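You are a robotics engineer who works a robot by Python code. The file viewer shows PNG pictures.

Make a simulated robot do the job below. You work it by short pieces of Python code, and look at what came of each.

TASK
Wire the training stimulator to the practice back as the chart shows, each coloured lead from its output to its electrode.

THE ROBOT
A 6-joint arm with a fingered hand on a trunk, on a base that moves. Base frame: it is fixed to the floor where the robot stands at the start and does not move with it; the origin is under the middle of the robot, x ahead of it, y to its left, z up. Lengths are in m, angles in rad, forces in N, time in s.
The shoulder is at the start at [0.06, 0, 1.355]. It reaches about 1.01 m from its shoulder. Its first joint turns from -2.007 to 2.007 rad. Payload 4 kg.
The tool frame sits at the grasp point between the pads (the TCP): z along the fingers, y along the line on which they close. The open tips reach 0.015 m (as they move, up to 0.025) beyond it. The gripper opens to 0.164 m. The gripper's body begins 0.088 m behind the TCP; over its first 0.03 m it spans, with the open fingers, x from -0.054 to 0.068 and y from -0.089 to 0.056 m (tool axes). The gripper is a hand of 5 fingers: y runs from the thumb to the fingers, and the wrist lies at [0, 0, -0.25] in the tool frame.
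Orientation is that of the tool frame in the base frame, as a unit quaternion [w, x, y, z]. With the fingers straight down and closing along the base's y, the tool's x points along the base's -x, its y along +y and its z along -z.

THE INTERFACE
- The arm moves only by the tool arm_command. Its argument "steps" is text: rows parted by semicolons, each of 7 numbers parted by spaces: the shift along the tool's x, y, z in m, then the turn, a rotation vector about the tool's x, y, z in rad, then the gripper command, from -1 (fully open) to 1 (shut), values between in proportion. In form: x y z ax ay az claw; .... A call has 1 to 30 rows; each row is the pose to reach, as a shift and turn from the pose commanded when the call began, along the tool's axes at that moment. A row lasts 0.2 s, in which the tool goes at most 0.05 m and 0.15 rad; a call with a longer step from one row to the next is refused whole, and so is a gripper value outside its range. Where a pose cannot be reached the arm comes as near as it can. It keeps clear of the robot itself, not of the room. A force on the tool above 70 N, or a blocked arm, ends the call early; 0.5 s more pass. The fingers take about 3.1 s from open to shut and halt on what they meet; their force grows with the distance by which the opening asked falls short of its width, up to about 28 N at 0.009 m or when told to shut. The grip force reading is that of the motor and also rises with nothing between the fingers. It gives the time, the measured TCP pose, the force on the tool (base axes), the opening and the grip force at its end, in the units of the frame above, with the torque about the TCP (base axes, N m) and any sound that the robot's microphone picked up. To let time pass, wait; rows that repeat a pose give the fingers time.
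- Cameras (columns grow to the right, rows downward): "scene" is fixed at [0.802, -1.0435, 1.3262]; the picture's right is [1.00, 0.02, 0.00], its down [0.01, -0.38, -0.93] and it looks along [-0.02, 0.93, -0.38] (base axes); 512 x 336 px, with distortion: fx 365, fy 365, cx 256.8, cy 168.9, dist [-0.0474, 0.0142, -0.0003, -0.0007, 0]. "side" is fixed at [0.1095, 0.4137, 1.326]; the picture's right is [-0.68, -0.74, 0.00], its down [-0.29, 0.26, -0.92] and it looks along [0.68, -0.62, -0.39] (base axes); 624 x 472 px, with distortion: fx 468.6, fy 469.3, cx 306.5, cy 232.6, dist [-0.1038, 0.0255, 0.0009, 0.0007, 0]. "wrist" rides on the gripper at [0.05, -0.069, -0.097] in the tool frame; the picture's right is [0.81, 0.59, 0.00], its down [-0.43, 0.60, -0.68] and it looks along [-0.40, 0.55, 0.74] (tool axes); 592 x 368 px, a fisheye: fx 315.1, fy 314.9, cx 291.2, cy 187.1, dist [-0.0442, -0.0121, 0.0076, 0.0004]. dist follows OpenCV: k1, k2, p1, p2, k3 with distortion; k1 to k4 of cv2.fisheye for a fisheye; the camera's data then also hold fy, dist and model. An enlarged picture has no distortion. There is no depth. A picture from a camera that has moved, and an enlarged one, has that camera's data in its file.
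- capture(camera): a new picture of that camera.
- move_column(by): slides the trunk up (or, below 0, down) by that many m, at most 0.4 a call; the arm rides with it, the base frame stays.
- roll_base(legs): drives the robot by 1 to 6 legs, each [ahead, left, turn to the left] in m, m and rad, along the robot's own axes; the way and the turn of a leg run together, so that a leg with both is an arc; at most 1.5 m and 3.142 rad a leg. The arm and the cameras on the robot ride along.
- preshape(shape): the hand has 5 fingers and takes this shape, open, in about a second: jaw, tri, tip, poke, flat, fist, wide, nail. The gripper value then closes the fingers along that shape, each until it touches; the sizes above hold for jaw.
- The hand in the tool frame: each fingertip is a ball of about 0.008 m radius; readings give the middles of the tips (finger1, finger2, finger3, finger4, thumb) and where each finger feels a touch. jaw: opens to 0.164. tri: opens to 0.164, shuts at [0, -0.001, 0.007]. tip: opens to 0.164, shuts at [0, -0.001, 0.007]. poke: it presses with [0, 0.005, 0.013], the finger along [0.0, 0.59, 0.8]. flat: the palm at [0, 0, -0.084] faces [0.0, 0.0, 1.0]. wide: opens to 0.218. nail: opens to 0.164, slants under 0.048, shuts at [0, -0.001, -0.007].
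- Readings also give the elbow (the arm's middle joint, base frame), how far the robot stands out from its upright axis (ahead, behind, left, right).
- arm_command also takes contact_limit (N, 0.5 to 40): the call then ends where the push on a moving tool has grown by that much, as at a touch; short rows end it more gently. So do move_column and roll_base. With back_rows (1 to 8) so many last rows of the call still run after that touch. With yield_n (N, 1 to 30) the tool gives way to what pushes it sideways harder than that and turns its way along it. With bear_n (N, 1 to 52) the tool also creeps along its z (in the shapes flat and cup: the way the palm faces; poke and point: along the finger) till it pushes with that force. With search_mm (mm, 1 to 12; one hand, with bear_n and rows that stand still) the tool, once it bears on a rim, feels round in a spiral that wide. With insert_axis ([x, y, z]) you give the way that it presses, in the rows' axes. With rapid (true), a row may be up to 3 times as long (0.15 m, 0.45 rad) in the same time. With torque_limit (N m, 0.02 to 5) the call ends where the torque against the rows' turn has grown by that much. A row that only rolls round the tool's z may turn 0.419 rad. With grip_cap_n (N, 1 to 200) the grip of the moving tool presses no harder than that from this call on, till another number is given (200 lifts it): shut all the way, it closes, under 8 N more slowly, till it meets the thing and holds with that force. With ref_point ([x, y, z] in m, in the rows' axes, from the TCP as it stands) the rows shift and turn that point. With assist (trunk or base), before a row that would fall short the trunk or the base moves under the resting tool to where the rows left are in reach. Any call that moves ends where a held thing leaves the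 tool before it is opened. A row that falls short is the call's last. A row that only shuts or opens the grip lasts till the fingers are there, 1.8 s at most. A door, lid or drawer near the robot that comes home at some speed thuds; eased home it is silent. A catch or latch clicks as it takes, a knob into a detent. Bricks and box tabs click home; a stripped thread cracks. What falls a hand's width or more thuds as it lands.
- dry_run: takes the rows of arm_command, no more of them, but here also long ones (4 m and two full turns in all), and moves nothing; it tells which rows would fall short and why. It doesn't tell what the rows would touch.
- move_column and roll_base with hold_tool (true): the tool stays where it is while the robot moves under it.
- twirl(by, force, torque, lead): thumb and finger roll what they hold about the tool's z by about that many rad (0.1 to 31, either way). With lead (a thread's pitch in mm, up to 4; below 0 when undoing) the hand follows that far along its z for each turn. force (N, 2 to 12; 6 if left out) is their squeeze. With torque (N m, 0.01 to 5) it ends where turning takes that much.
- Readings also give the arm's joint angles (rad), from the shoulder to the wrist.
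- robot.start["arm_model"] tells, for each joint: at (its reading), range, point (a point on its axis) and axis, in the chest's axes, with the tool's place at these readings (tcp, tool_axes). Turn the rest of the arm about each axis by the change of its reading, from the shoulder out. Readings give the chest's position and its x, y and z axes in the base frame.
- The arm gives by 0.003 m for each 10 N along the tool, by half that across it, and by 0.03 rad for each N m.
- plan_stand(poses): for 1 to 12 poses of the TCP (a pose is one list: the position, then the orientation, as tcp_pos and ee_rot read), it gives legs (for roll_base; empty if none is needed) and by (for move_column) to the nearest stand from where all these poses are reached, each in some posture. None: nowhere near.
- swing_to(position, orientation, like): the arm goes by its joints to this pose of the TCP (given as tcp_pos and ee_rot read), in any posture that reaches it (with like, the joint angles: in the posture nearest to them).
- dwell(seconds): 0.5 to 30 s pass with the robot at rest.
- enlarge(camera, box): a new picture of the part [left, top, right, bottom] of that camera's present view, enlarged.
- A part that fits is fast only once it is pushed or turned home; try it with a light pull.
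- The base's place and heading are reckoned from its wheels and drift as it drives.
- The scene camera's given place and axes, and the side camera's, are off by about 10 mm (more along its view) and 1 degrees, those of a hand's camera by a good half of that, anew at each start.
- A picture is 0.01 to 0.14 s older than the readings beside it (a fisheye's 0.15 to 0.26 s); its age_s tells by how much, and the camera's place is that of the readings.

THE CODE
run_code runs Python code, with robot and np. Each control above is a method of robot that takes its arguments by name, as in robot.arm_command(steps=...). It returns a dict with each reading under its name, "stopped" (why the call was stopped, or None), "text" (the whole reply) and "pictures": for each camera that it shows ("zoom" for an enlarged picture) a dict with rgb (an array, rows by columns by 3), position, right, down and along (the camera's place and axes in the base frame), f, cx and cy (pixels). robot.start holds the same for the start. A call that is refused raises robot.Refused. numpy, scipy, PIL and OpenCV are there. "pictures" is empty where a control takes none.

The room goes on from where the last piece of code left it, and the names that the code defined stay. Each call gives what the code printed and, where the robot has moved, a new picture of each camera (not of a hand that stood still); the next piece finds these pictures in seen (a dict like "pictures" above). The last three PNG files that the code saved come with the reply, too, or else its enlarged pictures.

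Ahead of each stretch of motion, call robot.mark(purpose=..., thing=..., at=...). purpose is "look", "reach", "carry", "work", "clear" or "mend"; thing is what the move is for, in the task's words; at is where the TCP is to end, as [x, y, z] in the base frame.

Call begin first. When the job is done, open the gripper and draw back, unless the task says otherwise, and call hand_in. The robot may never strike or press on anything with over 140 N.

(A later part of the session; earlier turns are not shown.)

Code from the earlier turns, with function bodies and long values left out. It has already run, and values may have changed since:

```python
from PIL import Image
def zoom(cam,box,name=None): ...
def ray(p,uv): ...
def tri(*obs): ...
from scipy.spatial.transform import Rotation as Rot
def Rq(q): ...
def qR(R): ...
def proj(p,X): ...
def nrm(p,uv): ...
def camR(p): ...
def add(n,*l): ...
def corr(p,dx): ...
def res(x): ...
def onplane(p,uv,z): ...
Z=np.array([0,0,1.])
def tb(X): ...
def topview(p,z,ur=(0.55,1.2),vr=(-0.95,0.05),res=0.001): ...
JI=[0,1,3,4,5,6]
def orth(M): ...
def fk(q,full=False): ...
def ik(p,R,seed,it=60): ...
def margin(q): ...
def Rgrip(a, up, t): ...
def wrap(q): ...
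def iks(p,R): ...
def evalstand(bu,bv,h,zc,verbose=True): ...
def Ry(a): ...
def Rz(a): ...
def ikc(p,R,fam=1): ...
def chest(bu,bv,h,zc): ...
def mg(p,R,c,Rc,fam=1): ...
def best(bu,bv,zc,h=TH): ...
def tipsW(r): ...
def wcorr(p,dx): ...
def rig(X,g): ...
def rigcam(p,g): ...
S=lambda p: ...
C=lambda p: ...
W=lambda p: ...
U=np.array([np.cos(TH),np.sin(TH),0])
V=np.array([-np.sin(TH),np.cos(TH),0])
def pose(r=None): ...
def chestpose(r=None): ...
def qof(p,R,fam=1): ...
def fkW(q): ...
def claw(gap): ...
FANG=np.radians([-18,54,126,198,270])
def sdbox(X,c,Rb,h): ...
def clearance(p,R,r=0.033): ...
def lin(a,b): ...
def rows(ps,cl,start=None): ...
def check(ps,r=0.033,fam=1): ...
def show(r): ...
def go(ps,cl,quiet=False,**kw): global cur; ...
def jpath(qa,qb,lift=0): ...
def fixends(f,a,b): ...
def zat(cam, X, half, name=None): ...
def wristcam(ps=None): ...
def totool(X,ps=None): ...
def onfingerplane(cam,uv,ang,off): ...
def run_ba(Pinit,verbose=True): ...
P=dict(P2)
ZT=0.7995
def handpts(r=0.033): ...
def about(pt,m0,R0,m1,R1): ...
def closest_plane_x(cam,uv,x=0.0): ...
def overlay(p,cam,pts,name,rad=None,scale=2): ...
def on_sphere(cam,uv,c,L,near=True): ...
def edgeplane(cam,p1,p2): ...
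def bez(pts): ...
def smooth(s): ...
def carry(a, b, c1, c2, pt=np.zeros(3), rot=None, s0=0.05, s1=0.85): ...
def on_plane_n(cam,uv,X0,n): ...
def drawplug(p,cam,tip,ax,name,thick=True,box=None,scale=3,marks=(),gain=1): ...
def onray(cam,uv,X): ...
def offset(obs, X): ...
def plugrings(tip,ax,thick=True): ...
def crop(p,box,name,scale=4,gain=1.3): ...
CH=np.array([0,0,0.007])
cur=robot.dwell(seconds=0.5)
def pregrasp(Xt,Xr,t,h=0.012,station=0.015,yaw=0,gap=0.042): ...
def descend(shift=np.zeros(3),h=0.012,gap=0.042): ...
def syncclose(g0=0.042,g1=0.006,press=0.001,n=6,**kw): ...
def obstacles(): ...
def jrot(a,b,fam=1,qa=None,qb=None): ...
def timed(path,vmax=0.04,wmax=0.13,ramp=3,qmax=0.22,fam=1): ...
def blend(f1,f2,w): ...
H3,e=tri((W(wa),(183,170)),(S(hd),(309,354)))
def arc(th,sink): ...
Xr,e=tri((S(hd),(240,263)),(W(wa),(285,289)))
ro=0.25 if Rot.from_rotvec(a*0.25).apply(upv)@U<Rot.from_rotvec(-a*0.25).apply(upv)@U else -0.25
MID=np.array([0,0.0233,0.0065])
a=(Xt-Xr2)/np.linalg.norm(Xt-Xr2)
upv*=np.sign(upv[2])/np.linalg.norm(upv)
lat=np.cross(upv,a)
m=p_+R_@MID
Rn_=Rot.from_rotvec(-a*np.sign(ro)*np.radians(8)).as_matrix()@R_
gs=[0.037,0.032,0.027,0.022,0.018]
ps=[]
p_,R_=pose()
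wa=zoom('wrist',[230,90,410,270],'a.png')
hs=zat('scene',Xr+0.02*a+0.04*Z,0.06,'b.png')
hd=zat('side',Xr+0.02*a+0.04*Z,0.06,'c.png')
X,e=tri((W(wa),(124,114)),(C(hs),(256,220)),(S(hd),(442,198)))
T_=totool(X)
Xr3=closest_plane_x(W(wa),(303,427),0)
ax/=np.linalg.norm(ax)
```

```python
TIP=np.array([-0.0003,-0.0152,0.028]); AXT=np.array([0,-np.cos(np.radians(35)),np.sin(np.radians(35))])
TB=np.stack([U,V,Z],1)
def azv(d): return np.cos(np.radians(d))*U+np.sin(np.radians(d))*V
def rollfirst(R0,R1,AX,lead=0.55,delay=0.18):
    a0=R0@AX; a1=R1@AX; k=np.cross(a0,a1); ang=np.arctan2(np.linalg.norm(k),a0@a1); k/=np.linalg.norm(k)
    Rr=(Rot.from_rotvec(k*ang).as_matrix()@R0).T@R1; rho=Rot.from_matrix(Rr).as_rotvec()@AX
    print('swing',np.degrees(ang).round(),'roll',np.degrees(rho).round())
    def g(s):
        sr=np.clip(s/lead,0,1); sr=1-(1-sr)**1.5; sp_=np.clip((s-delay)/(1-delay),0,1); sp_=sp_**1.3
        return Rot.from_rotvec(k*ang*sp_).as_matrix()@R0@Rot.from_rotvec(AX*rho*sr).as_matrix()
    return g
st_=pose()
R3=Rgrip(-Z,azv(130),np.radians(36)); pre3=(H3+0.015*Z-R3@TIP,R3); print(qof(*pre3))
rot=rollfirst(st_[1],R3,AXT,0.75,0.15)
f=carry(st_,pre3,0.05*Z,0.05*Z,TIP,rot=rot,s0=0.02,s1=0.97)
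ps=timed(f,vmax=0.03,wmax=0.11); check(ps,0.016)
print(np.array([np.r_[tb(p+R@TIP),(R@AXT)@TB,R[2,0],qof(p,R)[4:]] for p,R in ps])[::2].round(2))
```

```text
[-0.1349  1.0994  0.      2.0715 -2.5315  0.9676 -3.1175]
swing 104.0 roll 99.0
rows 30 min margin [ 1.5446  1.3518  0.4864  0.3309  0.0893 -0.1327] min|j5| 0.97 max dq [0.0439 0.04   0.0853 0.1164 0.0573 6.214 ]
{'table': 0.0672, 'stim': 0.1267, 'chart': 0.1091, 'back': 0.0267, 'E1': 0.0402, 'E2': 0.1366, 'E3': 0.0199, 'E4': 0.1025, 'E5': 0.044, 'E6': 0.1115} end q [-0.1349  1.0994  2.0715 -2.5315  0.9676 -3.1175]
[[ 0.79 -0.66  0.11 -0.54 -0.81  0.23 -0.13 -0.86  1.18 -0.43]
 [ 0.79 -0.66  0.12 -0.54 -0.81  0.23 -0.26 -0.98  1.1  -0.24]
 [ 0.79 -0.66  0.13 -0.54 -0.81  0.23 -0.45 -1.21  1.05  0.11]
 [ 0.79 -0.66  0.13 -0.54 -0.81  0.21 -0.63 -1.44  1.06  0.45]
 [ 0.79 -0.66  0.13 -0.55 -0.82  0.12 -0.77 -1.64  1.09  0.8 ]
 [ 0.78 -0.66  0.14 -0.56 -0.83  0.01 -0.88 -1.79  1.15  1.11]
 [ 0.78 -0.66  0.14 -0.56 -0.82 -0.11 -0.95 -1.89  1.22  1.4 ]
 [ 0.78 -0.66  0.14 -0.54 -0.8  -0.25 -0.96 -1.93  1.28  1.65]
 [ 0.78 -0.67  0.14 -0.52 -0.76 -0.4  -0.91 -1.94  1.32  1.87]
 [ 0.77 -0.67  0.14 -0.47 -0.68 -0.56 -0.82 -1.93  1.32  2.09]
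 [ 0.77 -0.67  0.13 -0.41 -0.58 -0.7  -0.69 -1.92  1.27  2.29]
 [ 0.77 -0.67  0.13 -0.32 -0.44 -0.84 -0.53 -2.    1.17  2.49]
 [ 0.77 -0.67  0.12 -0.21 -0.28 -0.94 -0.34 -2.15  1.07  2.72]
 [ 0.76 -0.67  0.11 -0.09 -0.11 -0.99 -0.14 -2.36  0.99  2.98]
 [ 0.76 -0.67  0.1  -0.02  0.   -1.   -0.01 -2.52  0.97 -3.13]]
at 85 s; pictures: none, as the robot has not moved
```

```python
for az in (90,100,110,120,150,170,180):
    R3=Rgrip(-Z,azv(az),np.radians(36)); pre3=(H3+0.015*Z-R3@TIP,R3); q=qof(*pre3); q2=qof(*pre3,-1); print(az,q[JI].round(2),margin(q).min().round(2),q2[4:].round(2),margin(q2).min().round(2))
R3=Rgrip(-Z,azv(108),np.radians(36)); pre3=(H3+0.015*Z-R3@TIP,R3)
rot=rollfirst(st_[1],R3,AXT,0.8,0.15)
f=carry(st_,pre3,0.05*Z,0.05*Z,TIP,rot=rot,s0=0.02,s1=0.97)
ps=timed(f,vmax=0.03,wmax=0.13,qmax=0.25); check(ps,0.016)
print(np.array([np.r_[tb(p+R@TIP),(R@AXT)@TB,R[2,0],qof(p,R)[4:]] for p,R in ps])[::2].round(2))
```

```text
90 [-0.31  1.18  1.69 -1.45  0.95  2.8 ] 0.2 [ 1.69 -0.95 -0.34] 0.47
100 [-0.29  1.14  1.81 -1.7   0.9   2.91] 0.09 [ 1.44 -0.9  -0.23] 0.51
110 [-0.26  1.12  1.91 -1.97  0.9   3.02] -0.02 [ 1.17 -0.9  -0.12] 0.52
120 [-0.21  1.11  2.   -2.25  0.92  3.11] -0.11 [ 0.89 -0.92 -0.03] 0.49
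150 [ 0.07  1.1   2.14 -3.08  1.04 -3.13] -0.21 [ 0.07 -1.04  0.01] 0.38
170 [0.28 1.1  2.1  2.66 0.99 3.11] -0.11 [-0.48 -0.99 -0.03] 0.42
180 [ 0.37  1.1   2.04  2.39  0.95 -3.14] -0.14 [-0.75 -0.95  0.  ] 0.47
swing 104.0 roll 121.0
rows 28 min margin [ 1.5148  1.2524  0.667   0.9465 -0.0929 -0.0012] min|j5| 0.9 max dq [0.0362 0.0648 0.0936 0.1378 0.1011 0.2048]
{'table': 0.0379, 'stim': 0.1267, 'chart': 0.1093, 'back': 0.0215, 'E1': 0.0402, 'E2': 0.1339, 'E3': 0.0205, 'E4': 0.107, 'E5': 0.0515, 'E6': 0.1261} end q [-0.2685  1.125   1.8945 -1.9158  0.8964  3.0032]
[[ 0.79 -0.66  0.11 -0.54 -0.81  0.23 -0.13 -0.86  1.17 -0.43]
 [ 0.79 -0.66  0.12 -0.54 -0.81  0.23 -0.28 -1.01  1.09 -0.19]
 [ 0.79 -0.66  0.13 -0.54 -0.81  0.23 -0.51 -1.28  1.06  0.21]
 [ 0.79 -0.66  0.13 -0.54 -0.81  0.2  -0.71 -1.54  1.1   0.61]
 [ 0.79 -0.66  0.14 -0.55 -0.83  0.11 -0.86 -1.73  1.18  0.99]
 [ 0.78 -0.66  0.14 -0.56 -0.83 -0.01 -0.96 -1.85  1.3   1.31]
 [ 0.78 -0.66  0.14 -0.55 -0.82 -0.15 -0.99 -1.89  1.4   1.59]
 [ 0.78 -0.66  0.14 -0.54 -0.79 -0.3  -0.95 -1.87  1.48  1.83]
 [ 0.78 -0.67  0.14 -0.5  -0.73 -0.46 -0.84 -1.81  1.51  2.05]
 [ 0.77 -0.67  0.14 -0.44 -0.64 -0.63 -0.69 -1.72  1.48  2.24]
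 [ 0.77 -0.67  0.13 -0.36 -0.51 -0.78 -0.51 -1.64  1.39  2.42]
 [ 0.77 -0.67  0.13 -0.24 -0.33 -0.91 -0.33 -1.65  1.22  2.6 ]
 [ 0.76 -0.67  0.12 -0.1  -0.13 -0.99 -0.14 -1.77  1.02  2.82]
 [ 0.76 -0.67  0.1  -0.01  0.01 -1.   -0.01 -1.9   0.9   2.98]]
at 85 s; pictures: none, as the robot has not moved
```

```python
def rollfirst(R0,R1,AX,rs,ss_):
    a0=R0@AX; a1=R1@AX; k=np.cross(a0,a1); ang=np.arctan2(np.linalg.norm(k),a0@a1); k/=np.linalg.norm(k)
    Rr=(Rot.from_rotvec(k*ang).as_matrix()@R0).T@R1; rho=Rot.from_matrix(Rr).as_rotvec()@AX
    print('swing',np.degrees(ang).round(),'roll',np.degrees(rho).round())
    fb=bez(np.c_[rs,ss_])
    def g(s):
        sr,sp_=fb(s)
        return Rot.from_rotvec(k*ang*sp_).as_matrix()@R0@Rot.from_rotvec(AX*rho*sr).as_matrix()
    return g
R3=Rgrip(-Z,azv(98),np.radians(36)); pre3=(H3+0.015*Z-R3@TIP,R3)
rot=rollfirst(st_[1],R3,AXT,[0,0.75,0.62,1],[0,0.05,0.7,1])
f=carry(st_,pre3,0.045*Z,0.045*Z,TIP,rot=rot,s0=0.02,s1=0.97)
ps=timed(f,vmax=0.03,wmax=0.12,qmax=0.24); check(ps,0.016)
print(np.array([np.r_[tb(p+R@TIP),(R@AXT)@TB,R[2,0],qof(p,R)[4:]] for p,R in ps])[::2].round(2))
print(robot.dry_run(steps=rows(ps,claw(0.018)))['text'])
```

```text
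swing 104.0 roll 131.0
rows 29 min margin [1.548  1.3518 0.6785 0.8834 0.141  0.1111] min|j5| 0.91 max dq [0.0157 0.0349 0.0973 0.132  0.0499 0.2033]
{'table': 0.073, 'stim': 0.1264, 'chart': 0.1089, 'back': 0.0261, 'E1': 0.0399, 'E2': 0.1323, 'E3': 0.0206, 'E4': 0.1084, 'E5': 0.0562, 'E6': 0.1292} end q [-0.2959  1.1507  1.7854 -1.6468  0.9107  2.8909]
[[ 0.79 -0.66  0.11 -0.54 -0.81  0.23 -0.13 -0.86  1.17 -0.43]
 [ 0.79 -0.66  0.11 -0.54 -0.81  0.22 -0.27 -1.    1.08 -0.21]
 [ 0.79 -0.66  0.12 -0.55 -0.82  0.18 -0.49 -1.25  1.01  0.18]
 [ 0.79 -0.66  0.13 -0.55 -0.82  0.13 -0.68 -1.51  1.01  0.59]
 [ 0.79 -0.66  0.13 -0.56 -0.83  0.04 -0.83 -1.72  1.08  0.96]
 [ 0.79 -0.66  0.13 -0.56 -0.83 -0.08 -0.92 -1.86  1.17  1.29]
 [ 0.78 -0.66  0.13 -0.54 -0.81 -0.23 -0.95 -1.93  1.24  1.58]
 [ 0.78 -0.66  0.14 -0.51 -0.76 -0.41 -0.91 -1.97  1.27  1.85]
 [ 0.78 -0.67  0.14 -0.46 -0.67 -0.58 -0.81 -1.98  1.27  2.09]
 [ 0.77 -0.67  0.13 -0.38 -0.56 -0.74 -0.67 -1.98  1.23  2.32]
 [ 0.77 -0.67  0.13 -0.29 -0.42 -0.86 -0.49 -1.96  1.17  2.53]
 [ 0.77 -0.67  0.13 -0.2  -0.27 -0.94 -0.3  -1.93  1.1   2.71]
 [ 0.77 -0.67  0.12 -0.1  -0.13 -0.99 -0.14 -1.84  1.01  2.84]
 [ 0.76 -0.67  0.11 -0.03 -0.02 -1.   -0.03 -1.71  0.93  2.89]
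 [ 0.76 -0.68  0.1  -0.    0.02 -1.   -0.   -1.65  0.91  2.89]]
every row is in reach
fingertips at the last pose, as now bent (base frame): [[0.963, -0.331, 0.921], [0.967, -0.339, 0.932], [0.949, -0.35, 0.933], [0.943, -0.342, 0.921], [0.951, -0.332, 0.913]]
at 85 s; pictures: scene, wrist, side
```

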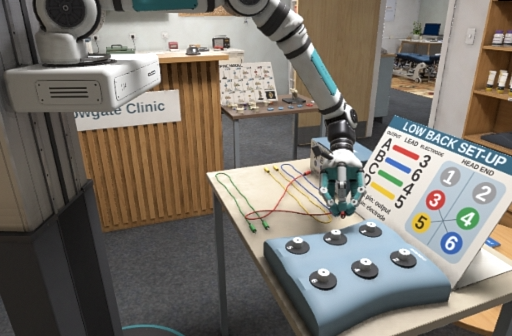

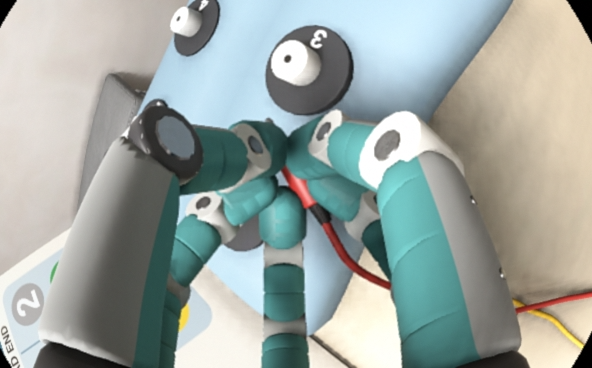

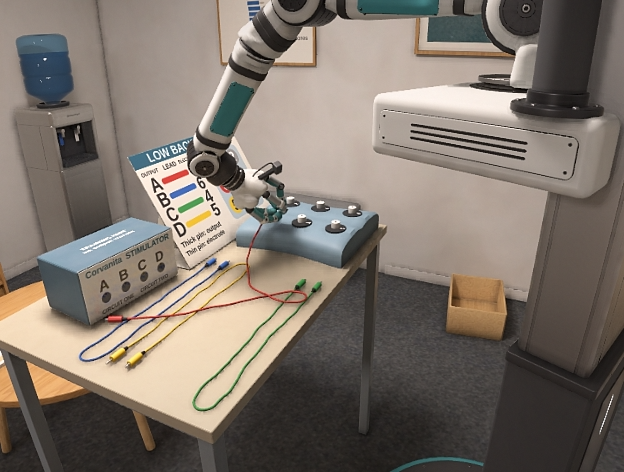

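```python
print(len(ps)); print(pose())
print(pre3, R3)
```

```text
29
(array([ 0.9828, -0.2874,  0.9112]), array([[-0.9768,  0.2035, -0.0664],
       [ 0.1837,  0.6377, -0.748 ],
       [-0.1098, -0.7429, -0.6603]]))
(array([ 0.9517, -0.3351,  0.9272]), array([[ 0.8698,  0.29  ,  0.3992],
       [ 0.4934, -0.5113, -0.7037],
       [ 0.    ,  0.809 , -0.5878]])) [[ 0.8698  0.29    0.3992]
 [ 0.4934 -0.5113 -0.7037]
 [ 0.      0.809  -0.5878]]
at 85 s; pictures: none, as the robot has not moved
```

```python
pw=robot.capture(camera='wrist')['pictures']['wrist']; Image.fromarray(pw['rgb']).save('w.png')
psd=robot.capture(camera='side')['pictures']['side']; Image.fromarray(psd['rgb']).save('s.png')
psc=robot.capture(camera='scene')['pictures']['scene']; Image.fromarray(psc['rgb']).save('c.png')
print(cur['text'])
for i in range(0,29,3):
    p,R=ps[i]; print(i,(p+R@TIP).round(3),(R@AXT).round(2), R[:,2].round(2))
```

```text
time: 84.8
tcp_pos: [0.9828, -0.2874, 0.9112]
ee_rot: [0.012, 0.107, 0.905, -0.412]
ft_force: [0.0, 1.1, 0.0]
wrist_torque: [-0.01, -0.02, -0.06]
finger_gap: 0.0226
grip_force: 5.9
shape: jaw
fingertips: [[0.0111, -0.004, 0.0027], [0.01, 0.0105, 0.0039], [-0.0116, 0.0116, 0.0032], [-0.0114, -0.0046, 0.0022], [-0.0003, -0.0142, 0.0032]]
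touch: [-, [0.0055, 0.0102, 0.0082], [-0.0062, 0.0113, 0.0081], -, -]
joint angles: [-0.319, 1.37, 0.0, 1.162, -0.841, 1.187, -0.457]
elbow: [0.7493, -0.1853, 1.3873]
joints allow a turn about the tool's z of: [3.316, -2.443]
trunk travel left (down, up): [-0.883, 0.107]
robot x, y, heading: [0.3492, -0.2908, -0.01]
stands out: [0.706, 0.328, 0.308, 0.308]
chest position: [0.3537, -0.2891, 1.3542]
chest axes: [[1.0, -0.0073, -0.0022], [0.0073, 1.0, -0.0016], [0.0022, 0.0016, 1.0]]
0 [ 0.978 -0.318  0.908] [-0.2  -0.95  0.23] [-0.05 -0.75 -0.66]
3 [ 0.977 -0.319  0.917] [-0.21 -0.96  0.2 ] [ 0.16 -0.77 -0.62]
6 [ 0.976 -0.321  0.925] [-0.21 -0.97  0.13] [ 0.41 -0.75 -0.52]
9 [ 0.974 -0.324  0.931] [-0.21 -0.98 -0.02] [ 0.58 -0.71 -0.4 ]
12 [ 0.971 -0.328  0.934] [-0.21 -0.95 -0.23] [ 0.67 -0.68 -0.3 ]
15 [ 0.968 -0.333  0.935] [-0.19 -0.85 -0.49] [ 0.69 -0.67 -0.28]
18 [ 0.965 -0.337  0.933] [-0.15 -0.66 -0.74] [ 0.67 -0.67 -0.32]
21 [ 0.962 -0.341  0.927] [-0.1  -0.41 -0.91] [ 0.62 -0.67 -0.4 ]
24 [ 0.96  -0.345  0.917] [-0.05 -0.15 -0.99] [ 0.53 -0.69 -0.5 ]
27 [ 0.958 -0.347  0.903] [-0.01  0.01 -1.  ] [ 0.41 -0.7  -0.58]
at 85 s; pictures: w.png, s.png, c.png
```

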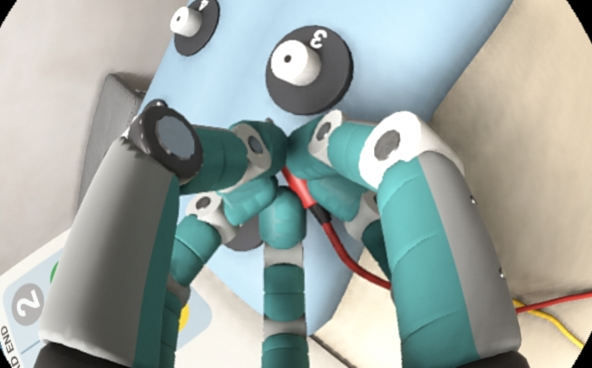

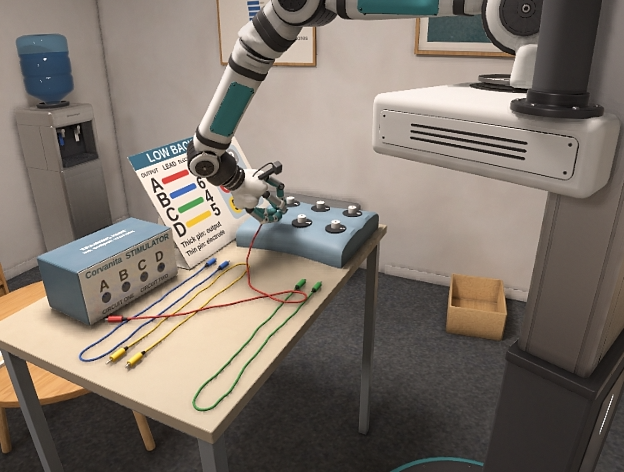

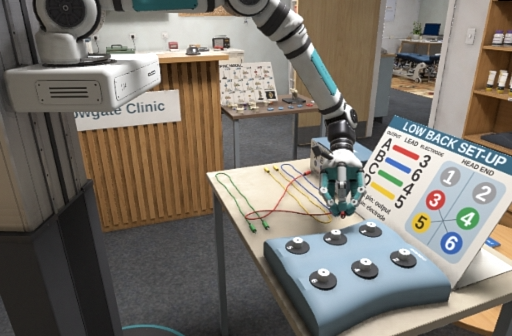

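```python
robot.mark(purpose='carry',thing='red lead, thin pin to electrode 3',at=list(map(float,pre3[0])))
r=go(ps,claw(0.018))
zw=zoom('wrist',[210,70,390,250],'zw.png')
zc=zat('scene',H3+Z*0.02,0.06,'zc.png')
zs=zat('side',H3+Z*0.02,0.06,'zs.png')
```

```text
time: 90.9
tcp_pos: [0.9524, -0.334, 0.9273]
ee_rot: [0.436, 0.863, 0.23, 0.114]
ft_force: [0.4, 1.1, 0.1]
wrist_torque: [-0.03, -0.03, 0.0]
finger_gap: 0.0183
grip_force: 0.1
shape: jaw
fingertips: [[0.0159, -0.0049, 0.006], [0.01, 0.0134, 0.0059], [-0.0094, 0.0136, 0.0066], [-0.0164, -0.0044, 0.0069], [-0.0005, -0.0169, 0.006]]
joint angles: [-0.295, 1.148, 0.0, 1.785, -1.644, 0.902, 2.882]
elbow: [0.7346, -0.1947, 1.4633]
joints allow a turn about the tool's z of: [0.0, -5.76]
trunk travel left (down, up): [-0.883, 0.107]
robot x, y, heading: [0.3492, -0.2908, -0.01]
stands out: [0.641, 0.328, 0.308, 0.308]
chest position: [0.3534, -0.2894, 1.3542]
chest axes: [[1.0, -0.0073, -0.0019], [0.0073, 1.0, -0.0014], [0.0019, 0.0014, 1.0]]
at 91 s; pictures: scene, wrist, side, zw.png, zc.png, zs.png
```

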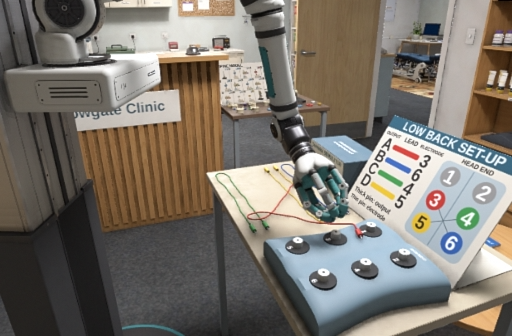

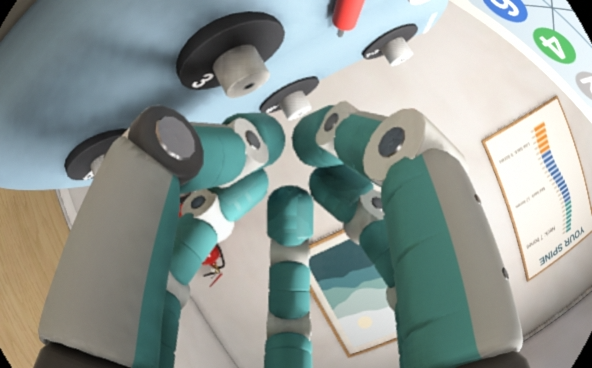

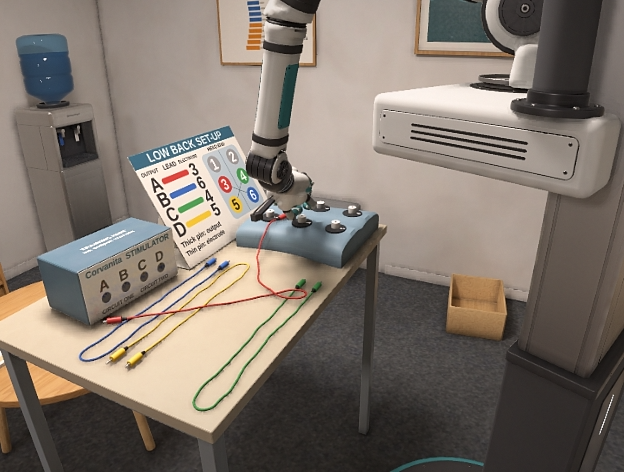

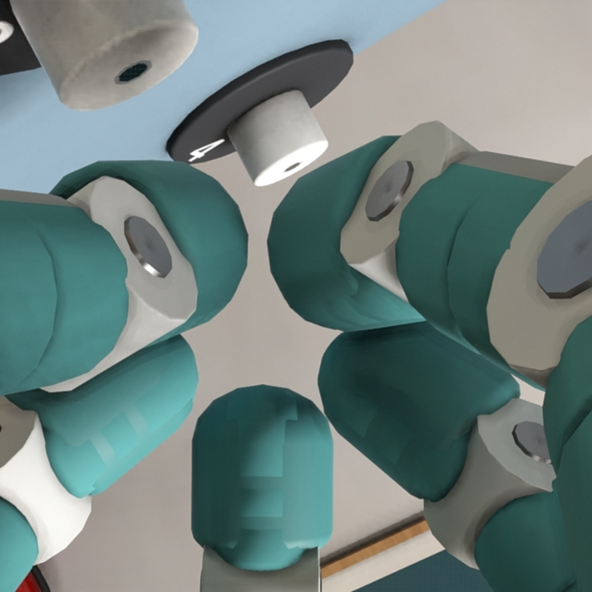

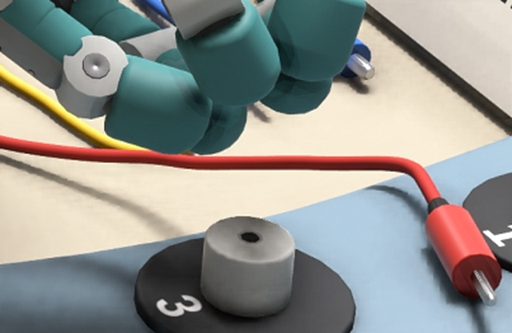

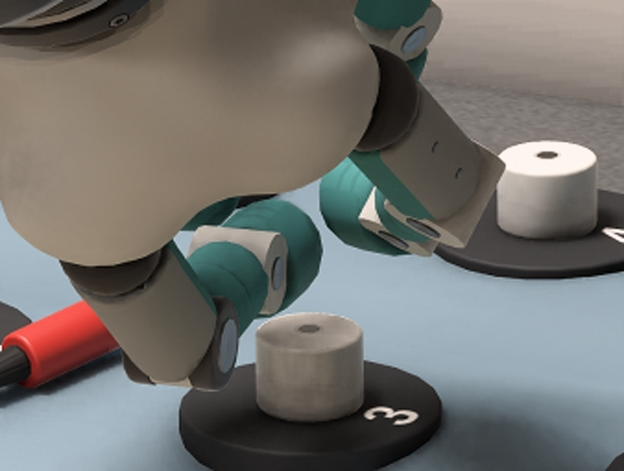

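```python
Xg=(P['E1']+P['E3'])/2+V*0.03-Z*0.01
zc=zat('scene',Xg+U*0.02,0.05,'zc.png')
zs=zat('side',Xg+U*0.02,0.05,'zs.png')
zw=zoom('wrist',[290,0,410,120],'zw.png')
```

```text
at 91 s; pictures: zc.png, zs.png, zw.png
```

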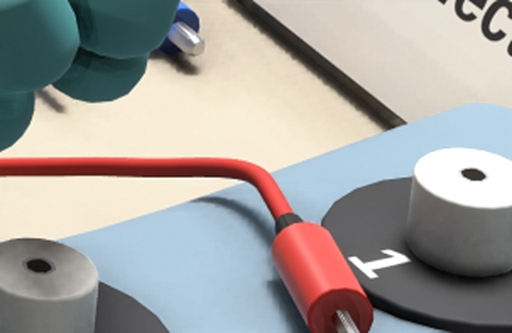

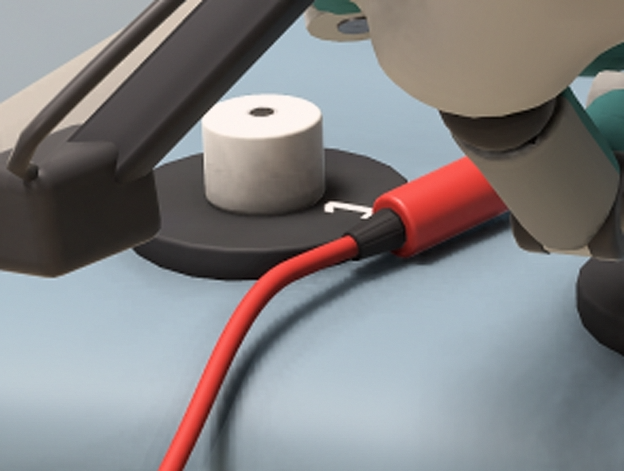

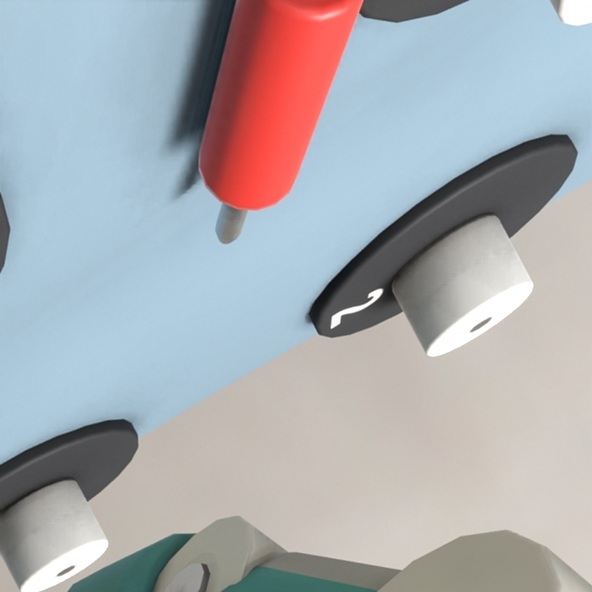

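```python
zc2=zat('scene',Xg+U*0.02-V*0.02-Z*0.005,0.05,'zc.png')
Xr,e=tri((C(zc),(283,215)),(S(zs),(357,247))); print('relief end',tb(Xr),e)
Xb,e=tri((C(zc),(296,236)),(S(zs),(393,225))); print('body rear',tb(Xb),e)
for k,uvc,uvs in (('E1',(472,174),(262,111)),):
    X,e=tri((C(zc),uvc),(S(zs),uvs)); print(k,tb(X),e,tb(P[k]))
print(cur['text'])
```

```text
relief end [ 0.8292 -0.6578  0.0692] [0.000926921039950294, 0.000926921039950084]
body rear [ 0.8263 -0.6665  0.0705] [0.0006118369988804568, 0.000611836998880079]
E1 [ 0.8578 -0.6764  0.0837] [2.2112897285398036e-05, 2.2112897285758784e-05] [ 0.8579 -0.6763  0.0838]
time: 90.9
tcp_pos: [0.9524, -0.334, 0.9273]
ee_rot: [0.436, 0.863, 0.23, 0.114]
ft_force: [0.4, 1.1, 0.1]
wrist_torque: [-0.03, -0.03, 0.0]
finger_gap: 0.0183
grip_force: 0.1
shape: jaw
fingertips: [[0.0159, -0.0049, 0.006], [0.01, 0.0134, 0.0059], [-0.0094, 0.0136, 0.0066], [-0.0164, -0.0044, 0.0069], [-0.0005, -0.0169, 0.006]]
joint angles: [-0.295, 1.148, 0.0, 1.785, -1.644, 0.902, 2.882]
elbow: [0.7346, -0.1947, 1.4633]
joints allow a turn about the tool's z of: [0.0, -5.76]
trunk travel left (down, up): [-0.883, 0.107]
robot x, y, heading: [0.3492, -0.2908, -0.01]
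stands out: [0.641, 0.328, 0.308, 0.308]
chest position: [0.3534, -0.2894, 1.3542]
chest axes: [[1.0, -0.0073, -0.0019], [0.0073, 1.0, -0.0014], [0.0019, 0.0014, 1.0]]
at 91 s; pictures: zc.png
```

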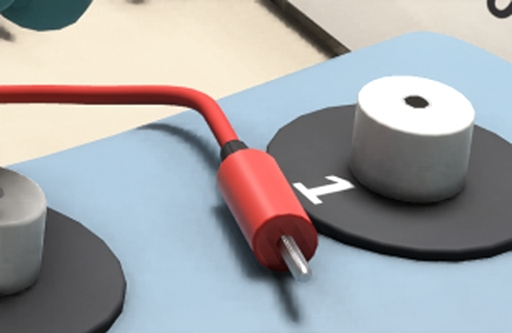

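```python
Xt,e=tri((C(zc2),(305,277)),(W(zw),(226,243))); print('tip',tb(Xt),e)
Xf,e=tri((C(zc2),(285,241)),(W(zw),(245,180))); print('front',tb(Xf),e)
print(np.linalg.norm(Xt-Xr), tb(Xt)-tb(Xr))
Xt2=on_sphere(C(zc2),(305,277),Xr,0.0508); print(tb(Xt2))
print(obstacles())
drawplug(zs,S(zs),Xt2,(Xt2-Xr)/0.0508,'a.png',thick=False,scale=1.5)
drawplug(zc2,C(zc2),Xt2,(Xt2-Xr)/0.0508,'b.png',thick=False,scale=1.5)
drawplug(zw,W(zw),Xt2,(Xt2-Xr)/0.0508,'c.png',thick=False,scale=1.2)
```

```text
tip [ 0.8147 -0.7043  0.0708] [0.0003646315851044877, 0.00036463158510448746]
front [ 0.8186 -0.6922  0.0703] [0.0004777562516502153, 0.0004777562516503977]
0.048720204518115574 [-0.0145 -0.0465  0.0016]
[ 0.8136 -0.706   0.0724]
{'table': (array([ 1.0124, -0.1087,  0.7845]), array([[ 0.93  , -0.3675,  0.    ],
       [ 0.3675,  0.93  ,  0.    ],
       [ 0.    ,  0.    ,  1.    ]]), array([0.3  , 0.425, 0.015])), 'stim': (array([1.0639, 0.1137, 0.8609]), array([[ 0.9575, -0.2885,  0.    ],
       [ 0.2885,  0.9575,  0.    ],
       [-0.    ,  0.    ,  1.    ]]), array([0.068, 0.121, 0.06 ])), 'chart': (array([ 1.1833, -0.2252,  0.9342]), array([[ 0.4596, -0.3675, -0.8073],
       [ 0.1876,  0.93  , -0.319 ],
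       [ 0.8681,  0.    ,  0.4964]]), array([0.1501, 0.21  , 0.002 ])), 'back': (array([ 0.9788, -0.4014,  0.8315]), array([[ 0.93  , -0.3675,  0.    ],
       [ 0.3675,  0.93  ,  0.    ],
       [ 0.    ,  0.    ,  1.    ]]), array([0.15 , 0.14 , 0.032])), 'E1': (array([ 1.0464, -0.3136,  0.8733]), array([[ 0.93  , -0.3675,  0.    ],
       [ 0.3675,  0.93  ,  0.    ],
       [ 0.    ,  0.    ,  1.    ]]), array([0.011, 0.011, 0.01 ])), 'E2': (array([ 1.0879, -0.422 ,  0.8734]), array([[ 0.93  , -0.3675,  0.    ],
       [ 0.3675,  0.93  ,  0.    ],
       [ 0.    ,  0.    ,  1.    ]]), array([0.011, 0.011, 0.01 ])), 'E3': (array([ 0.9585, -0.3476,  0.8731]), array([[ 0.93  , -0.3675,  0.    ],
       [ 0.3675,  0.93  ,  0.    ],
       [ 0.    ,  0.    ,  1.    ]]), array([0.011, 0.011, 0.01 ])), 'E4': (array([ 0.9995, -0.4554,  0.8734]), array([[ 0.93  , -0.3675,  0.    ],
       [ 0.3675,  0.93  ,  0.    ],
       [ 0.    ,  0.    ,  1.    ]]), array([0.011, 0.011, 0.01 ])), 'E5': (array([ 0.8698, -0.3809,  0.873 ]), array([[ 0.93  , -0.3675,  0.    ],
       [ 0.3675,  0.93  ,  0.    ],
       [ 0.    ,  0.    ,  1.    ]]), array([0.011, 0.011, 0.01 ])), 'E6': (array([ 0.9109, -0.4892,  0.874 ]), array([[ 0.93  , -0.3675,  0.    ],
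       [ 0.3675,  0.93  ,  0.    ],
       [ 0.    ,  0.    ,  1.    ]]), array([0.011, 0.011, 0.01 ]))}
at 91 s; pictures: a.png, b.png, c.png
```

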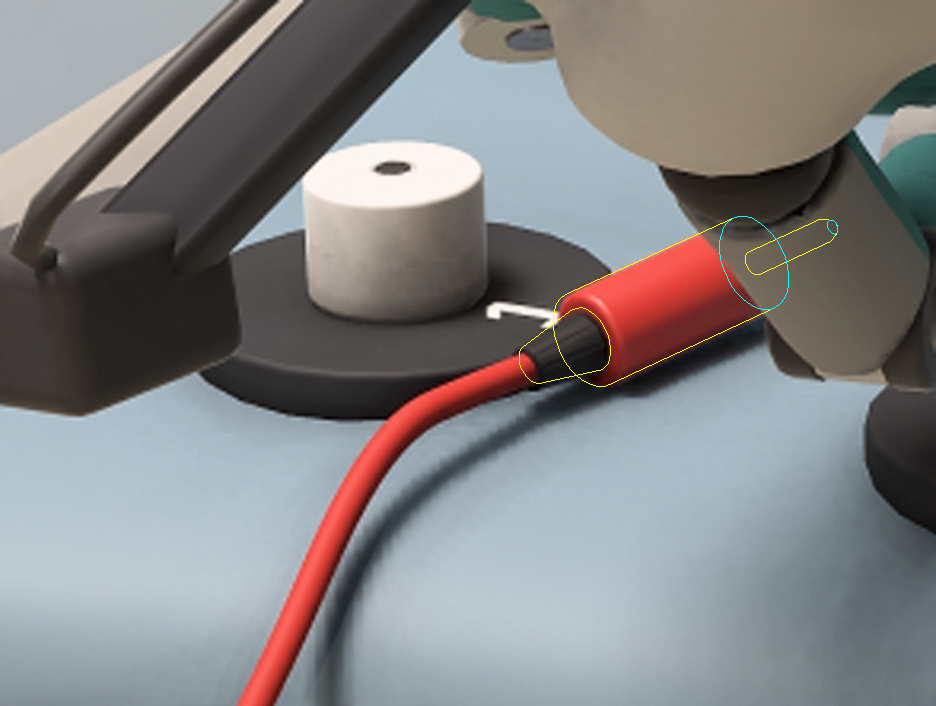

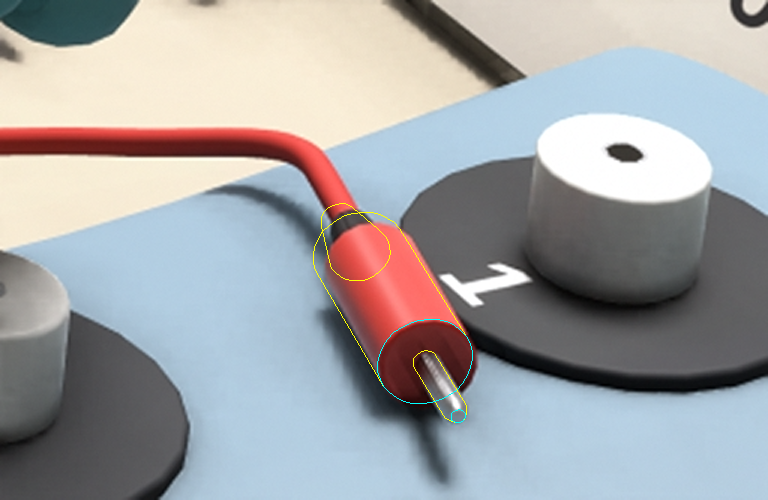

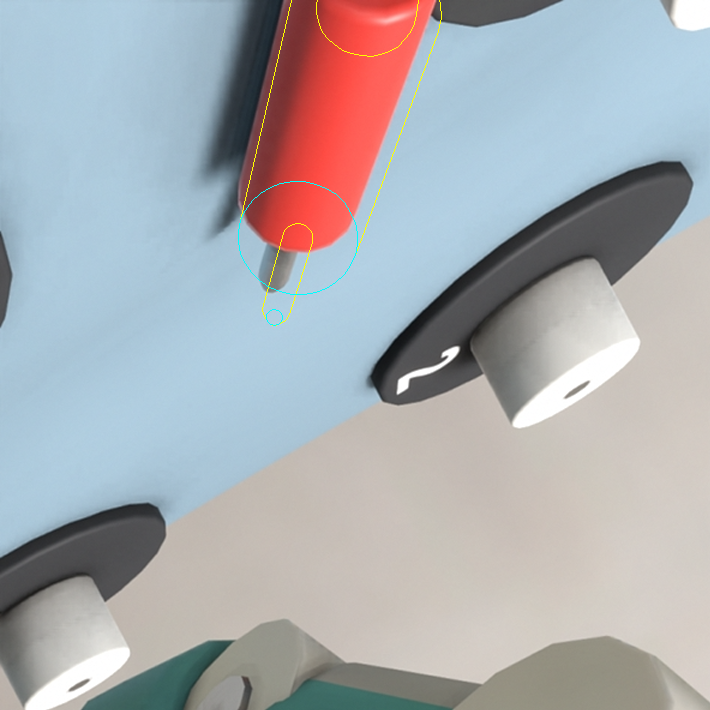

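```python
Rn_r=Xr.copy(); Rn_t=Xr+(Xt-Xr)/np.linalg.norm(Xt-Xr)*0.0495
def fingerpts(r,n=5):
    pip=0.061+(r-0.033)*0.5; dip=0.048+(r-0.033)*0.9; out=[]
    for a in FANG:
        e=np.array([np.cos(a),np.sin(a),0])
        K=np.array([[r,0.006,0.008],[dip,-0.009,0.0095],[pip,-0.039,0.011],[0.046,-0.082,0.011]])
        for k in range(3):
            for s in np.linspace(0,1,n,endpoint=False):
                q=K[k]*(1-s)+K[k+1]*s; out.append(np.r_[e*q[0]+[0,0,q[1]],q[2]])
    return np.array(out)
def sdcyl(X,top,rad,h):
    d=X-top; q=np.stack([np.hypot(d[:,0],d[:,1])-rad,np.abs(d[:,2]+h/2)-h/2],1)
    return np.linalg.norm(np.maximum(q,0),axis=1)+np.minimum(q.max(1),0)
def bossclear(p,R,r):
    H=fingerpts(r); X=p+H[:,:3]@R.T
    return {k:round(float((sdcyl(X,P['E%d'%k],0.011,0.018)-H[:,3]).min()),4) for k in (1,3)}
a0=Rn_t-Rn_r; a0[2]=0; a0/=np.linalg.norm(a0)
def wedgepose(pin,a,t,gap):
    R=Rgrip(a,Z,np.radians(t)); r_=0.008+gap/2
    return pin-R@np.array([0,0.809*r_,0.0065]),R
for yaw in (0,10,20,30):
  for st in (0.013,0.016):
    for lat in (0,-0.0015):
        pin=Rn_r+st*a0+lat*np.cross(Z,a0); pin[2]=ZT+0.0737
        p_,R_=wedgepose(pin,Rz(np.radians(yaw))@a0,30,0.038)
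        print(yaw,st,lat,bossclear(p_,R_,0.027),qof(p_,R_)[JI].round(2))
print(tb(np.cross(Z,a0)+ZT*Z))
```

```text
0 0.013 0 {1: -0.0062, 3: 0.01} [-0.14  1.26  1.31 -0.79  0.78 -0.88]
0 0.013 -0.0015 {1: -0.0049, 3: 0.0091} [-0.14  1.25  1.32 -0.79  0.77 -0.87]
0 0.016 0 {1: -0.0076, 3: 0.0102} [-0.13  1.26  1.31 -0.79  0.77 -0.88]
0 0.016 -0.0015 {1: -0.0064, 3: 0.0093} [-0.13  1.25  1.32 -0.8   0.77 -0.87]
10 0.013 0 {1: -0.003, 3: 0.0136} [-0.14  1.22  1.4  -0.92  0.67 -0.91]
10 0.013 -0.0015 {1: -0.0017, 3: 0.0127} [-0.14  1.22  1.4  -0.92  0.67 -0.9 ]
10 0.016 0 {1: -0.0041, 3: 0.0142} [-0.13  1.22  1.4  -0.92  0.67 -0.91]
10 0.016 -0.0015 {1: -0.0026, 3: 0.0133} [-0.13  1.22  1.41 -0.92  0.67 -0.91]
20 0.013 0 {1: -0.0008, 3: 0.0184} [-0.13  1.19  1.48 -1.07  0.58 -0.92]
20 0.013 -0.0015 {1: 0.0007, 3: 0.0174} [-0.13  1.19  1.48 -1.07  0.57 -0.92]
20 0.016 0 {1: -0.0014, 3: 0.0193} [-0.13  1.19  1.48 -1.07  0.57 -0.92]
20 0.016 -0.0015 {1: 0.0, 3: 0.0183} [-0.13  1.19  1.48 -1.08  0.57 -0.92]
30 0.013 0 {1: -0.0019, 3: 0.0171} [-0.12  1.16  1.55 -1.25  0.48 -0.91]
30 0.013 -0.0015 {1: -0.002, 3: 0.0162} [-0.12  1.16  1.55 -1.25  0.48 -0.9 ]
30 0.016 0 {1: -0.0001, 3: 0.0147} [-0.11  1.16  1.55 -1.25  0.48 -0.91]
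30 0.016 -0.0015 {1: -0.0002, 3: 0.0138} [-0.11  1.16  1.55 -1.26  0.48 -0.9 ]
[ 0.9546 -0.2978  0.    ]
at 91 s; pictures: none, as the robot has not moved
```

```python
pin=Rn_r+0.0155*a0-0.0015*np.cross(Z,a0); pin[2]=ZT+0.0737+0.014
aH=Rz(np.radians(20))@a0
hov=wedgepose(pin,aH,30,0.038)
a_=pose()
path=carry(a_,hov,Z*0.03,Z*0.035,pt=CH,rot=jrot(a_,hov),s0=0.0,s1=0.9)
ps=timed(path); check(ps,0.027)
print(robot.dry_run(steps=rows(ps,claw(0.038)))['text'][:300])
for i in range(0,len(ps),3): print(i,tb(ps[i][0]+ps[i][1]@CH).round(3),ps[i][1][:,2].round(2))
```

```text
rows 28 min margin [1.6599 1.3936 0.7806 1.2291 0.5141 0.1632] min|j5| 0.58 max dq [0.0077 0.0258 0.0222 0.0299 0.0168 0.1594]
{'table': 0.0801, 'stim': 0.1729, 'chart': 0.1137, 'back': 0.0161, 'E1': 0.0011, 'E2': 0.0678, 'E3': 0.0173, 'E4': 0.0787, 'E5': 0.0503, 'E6': 0.1253} end q [-0.1274  1.1542  1.5073 -1.0612  0.577  -0.934 ]
every row is in reach
fingertips at the last pose, as now bent (base frame): [[1.008, -0.353, 0.9], [1.007, -0.335, 0.891], [1.026, -0.328, 0.89], [1.038, -0.34, 0.9], [1.027, -0.356, 0.906]]
0 [ 0.764 -0.666  0.125] [ 0.39 -0.7  -0.6 ]
3 [ 0.767 -0.667  0.133] [ 0.36 -0.69 -0.62]
6 [ 0.772 -0.67   0.137] [ 0.32 -0.68 -0.66]
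9 [ 0.779 -0.673  0.138] [ 0.28 -0.66 -0.7 ]
12 [ 0.787 -0.676  0.137] [ 0.25 -0.63 -0.73]
15 [ 0.795 -0.679  0.135] [ 0.23 -0.6  -0.77]
18 [ 0.803 -0.682  0.131] [ 0.21 -0.56 -0.8 ]
21 [ 0.811 -0.686  0.125] [ 0.2  -0.52 -0.83]
24 [ 0.819 -0.689  0.115] [ 0.2  -0.47 -0.86]
27 [ 0.824 -0.691  0.098] [ 0.21 -0.46 -0.87]
at 91 s; pictures: scene, wrist, side
```

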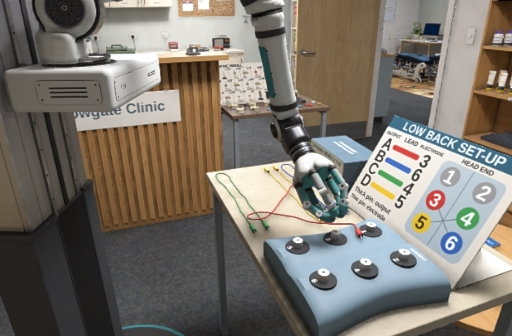

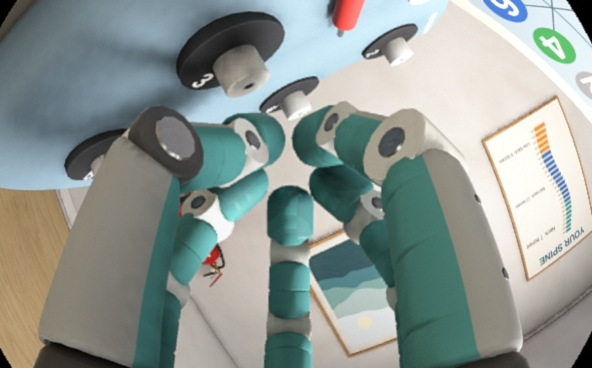

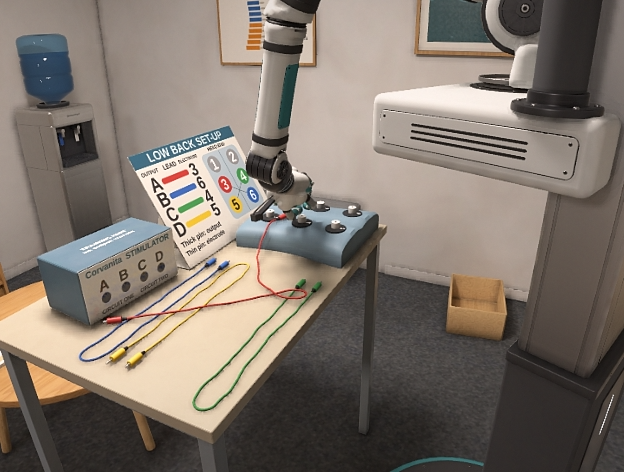

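```python
hov=(hov[0]+Z*0.002,hov[1])
path=carry(a_,hov,Z*0.03,Z*0.035,pt=CH,rot=jrot(a_,hov),s0=0.0,s1=0.9)
ps=timed(path,wmax=0.14)
robot.mark(purpose='mend',thing='red lead, thin plug',at=list(map(float,hov[0])))
r=go(ps,claw(0.038))
zw=zoom('wrist',[230,90,410,270],'zw.png')
zc=zat('scene',Rn_r+Z*0.01,0.05,'zc.png')
zs=zat('side',Rn_r+Z*0.01,0.05,'zs.png')
```

```text
time: 96.5
tcp_pos: [1.0213, -0.3407, 0.9042]
ee_rot: [0.056, -0.201, 0.944, -0.255]
ft_force: [-0.5, -0.1, 0.3]
wrist_torque: [-0.01, -0.01, -0.02]
finger_gap: 0.0389
grip_force: 0.1
shape: jaw
fingertips: [[0.0245, -0.0079, 0.0065], [0.0158, 0.0214, 0.0059], [-0.0158, 0.0221, 0.0065], [-0.0247, -0.0072, 0.007], [-0.0003, -0.0275, 0.0061]]
joint angles: [-0.124, 1.152, 0.0, 1.511, -1.077, 0.576, -0.918]
elbow: [0.7474, -0.2508, 1.4658]
joints allow a turn about the tool's z of: [3.84, -2.094]
trunk travel left (down, up): [-0.883, 0.107]
robot x, y, heading: [0.3492, -0.2908, -0.01]
stands out: [0.731, 0.328, 0.308, 0.308]
chest position: [0.3529, -0.2909, 1.3545]
chest axes: [[1.0, -0.0073, -0.0023], [0.0073, 1.0, -0.0011], [0.0023, 0.001, 1.0]]
at 97 s; pictures: scene, wrist, side, zw.png, zc.png, zs.png
```

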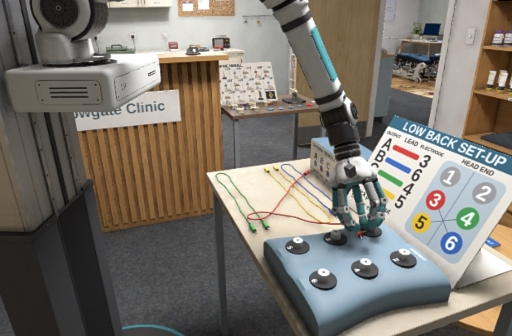

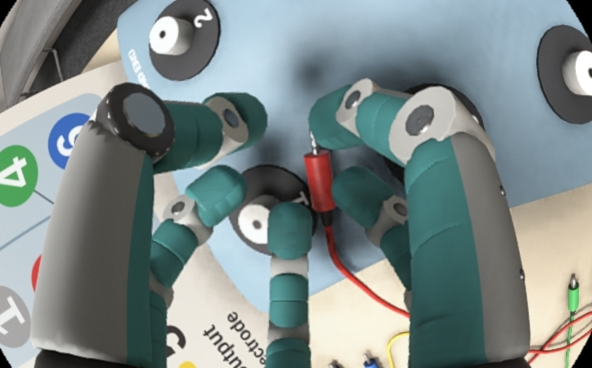

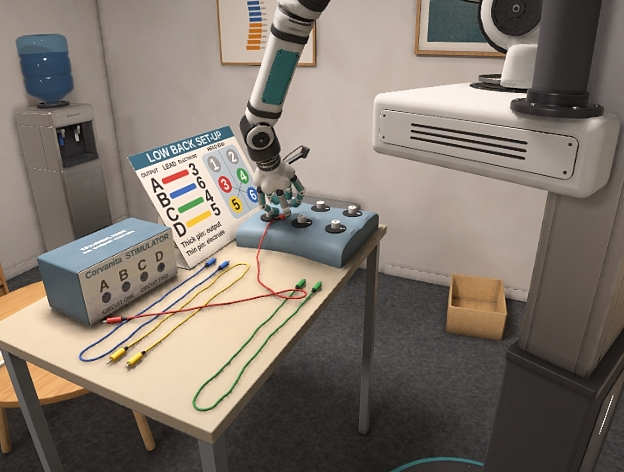

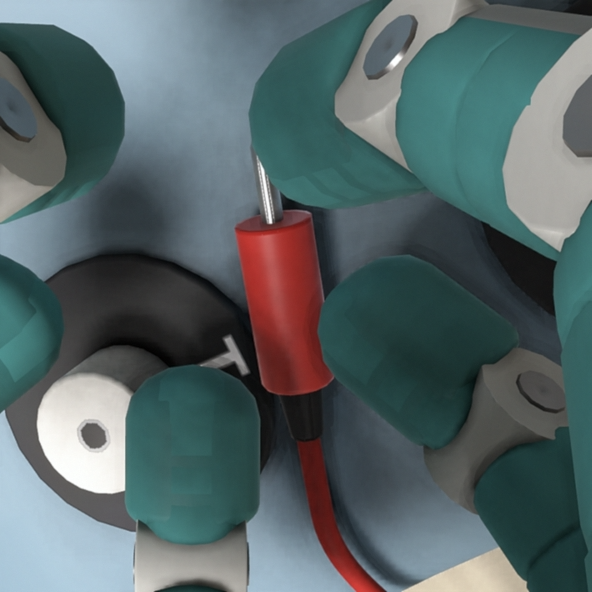

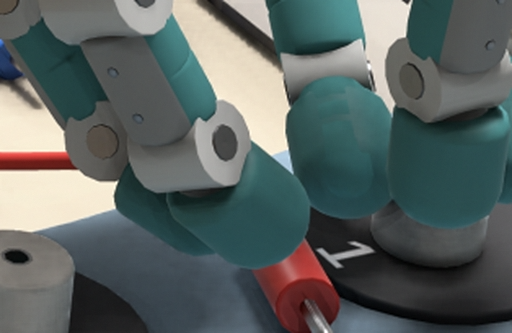

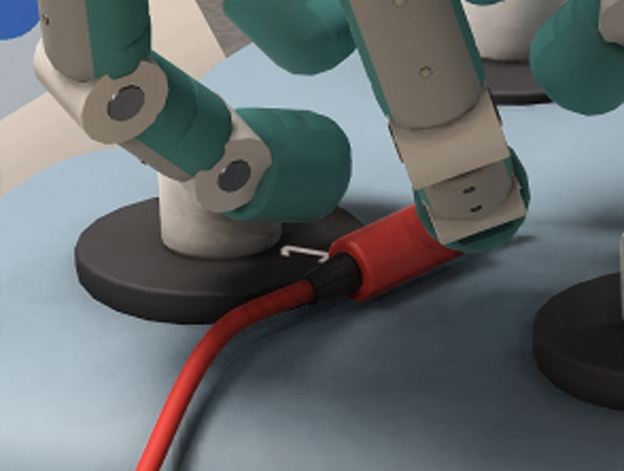

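```python
T=tipsW(cur); print(np.array([tb(x) for x in T]).round(4))
pts=np.vstack([T,Rn_r,Rn_t,P['E1']])
rad=[0.008]*5+[0.0025,0.0015,0.002]
overlay(zw,W(zw),pts,'a.png',rad,1.3); overlay(zc,C(zc),pts,'b.png',rad,1.5); overlay(zs,S(zs),pts,'c.png',rad,1.3)
```

```text
[[ 0.8006 -0.7034  0.103 ]
 [ 0.8082 -0.6774  0.0888]
 [ 0.8397 -0.6757  0.088 ]
 [ 0.8497 -0.7009  0.1024]
 [ 0.8261 -0.719   0.1133]]
at 97 s; pictures: a.png, b.png, c.png
```

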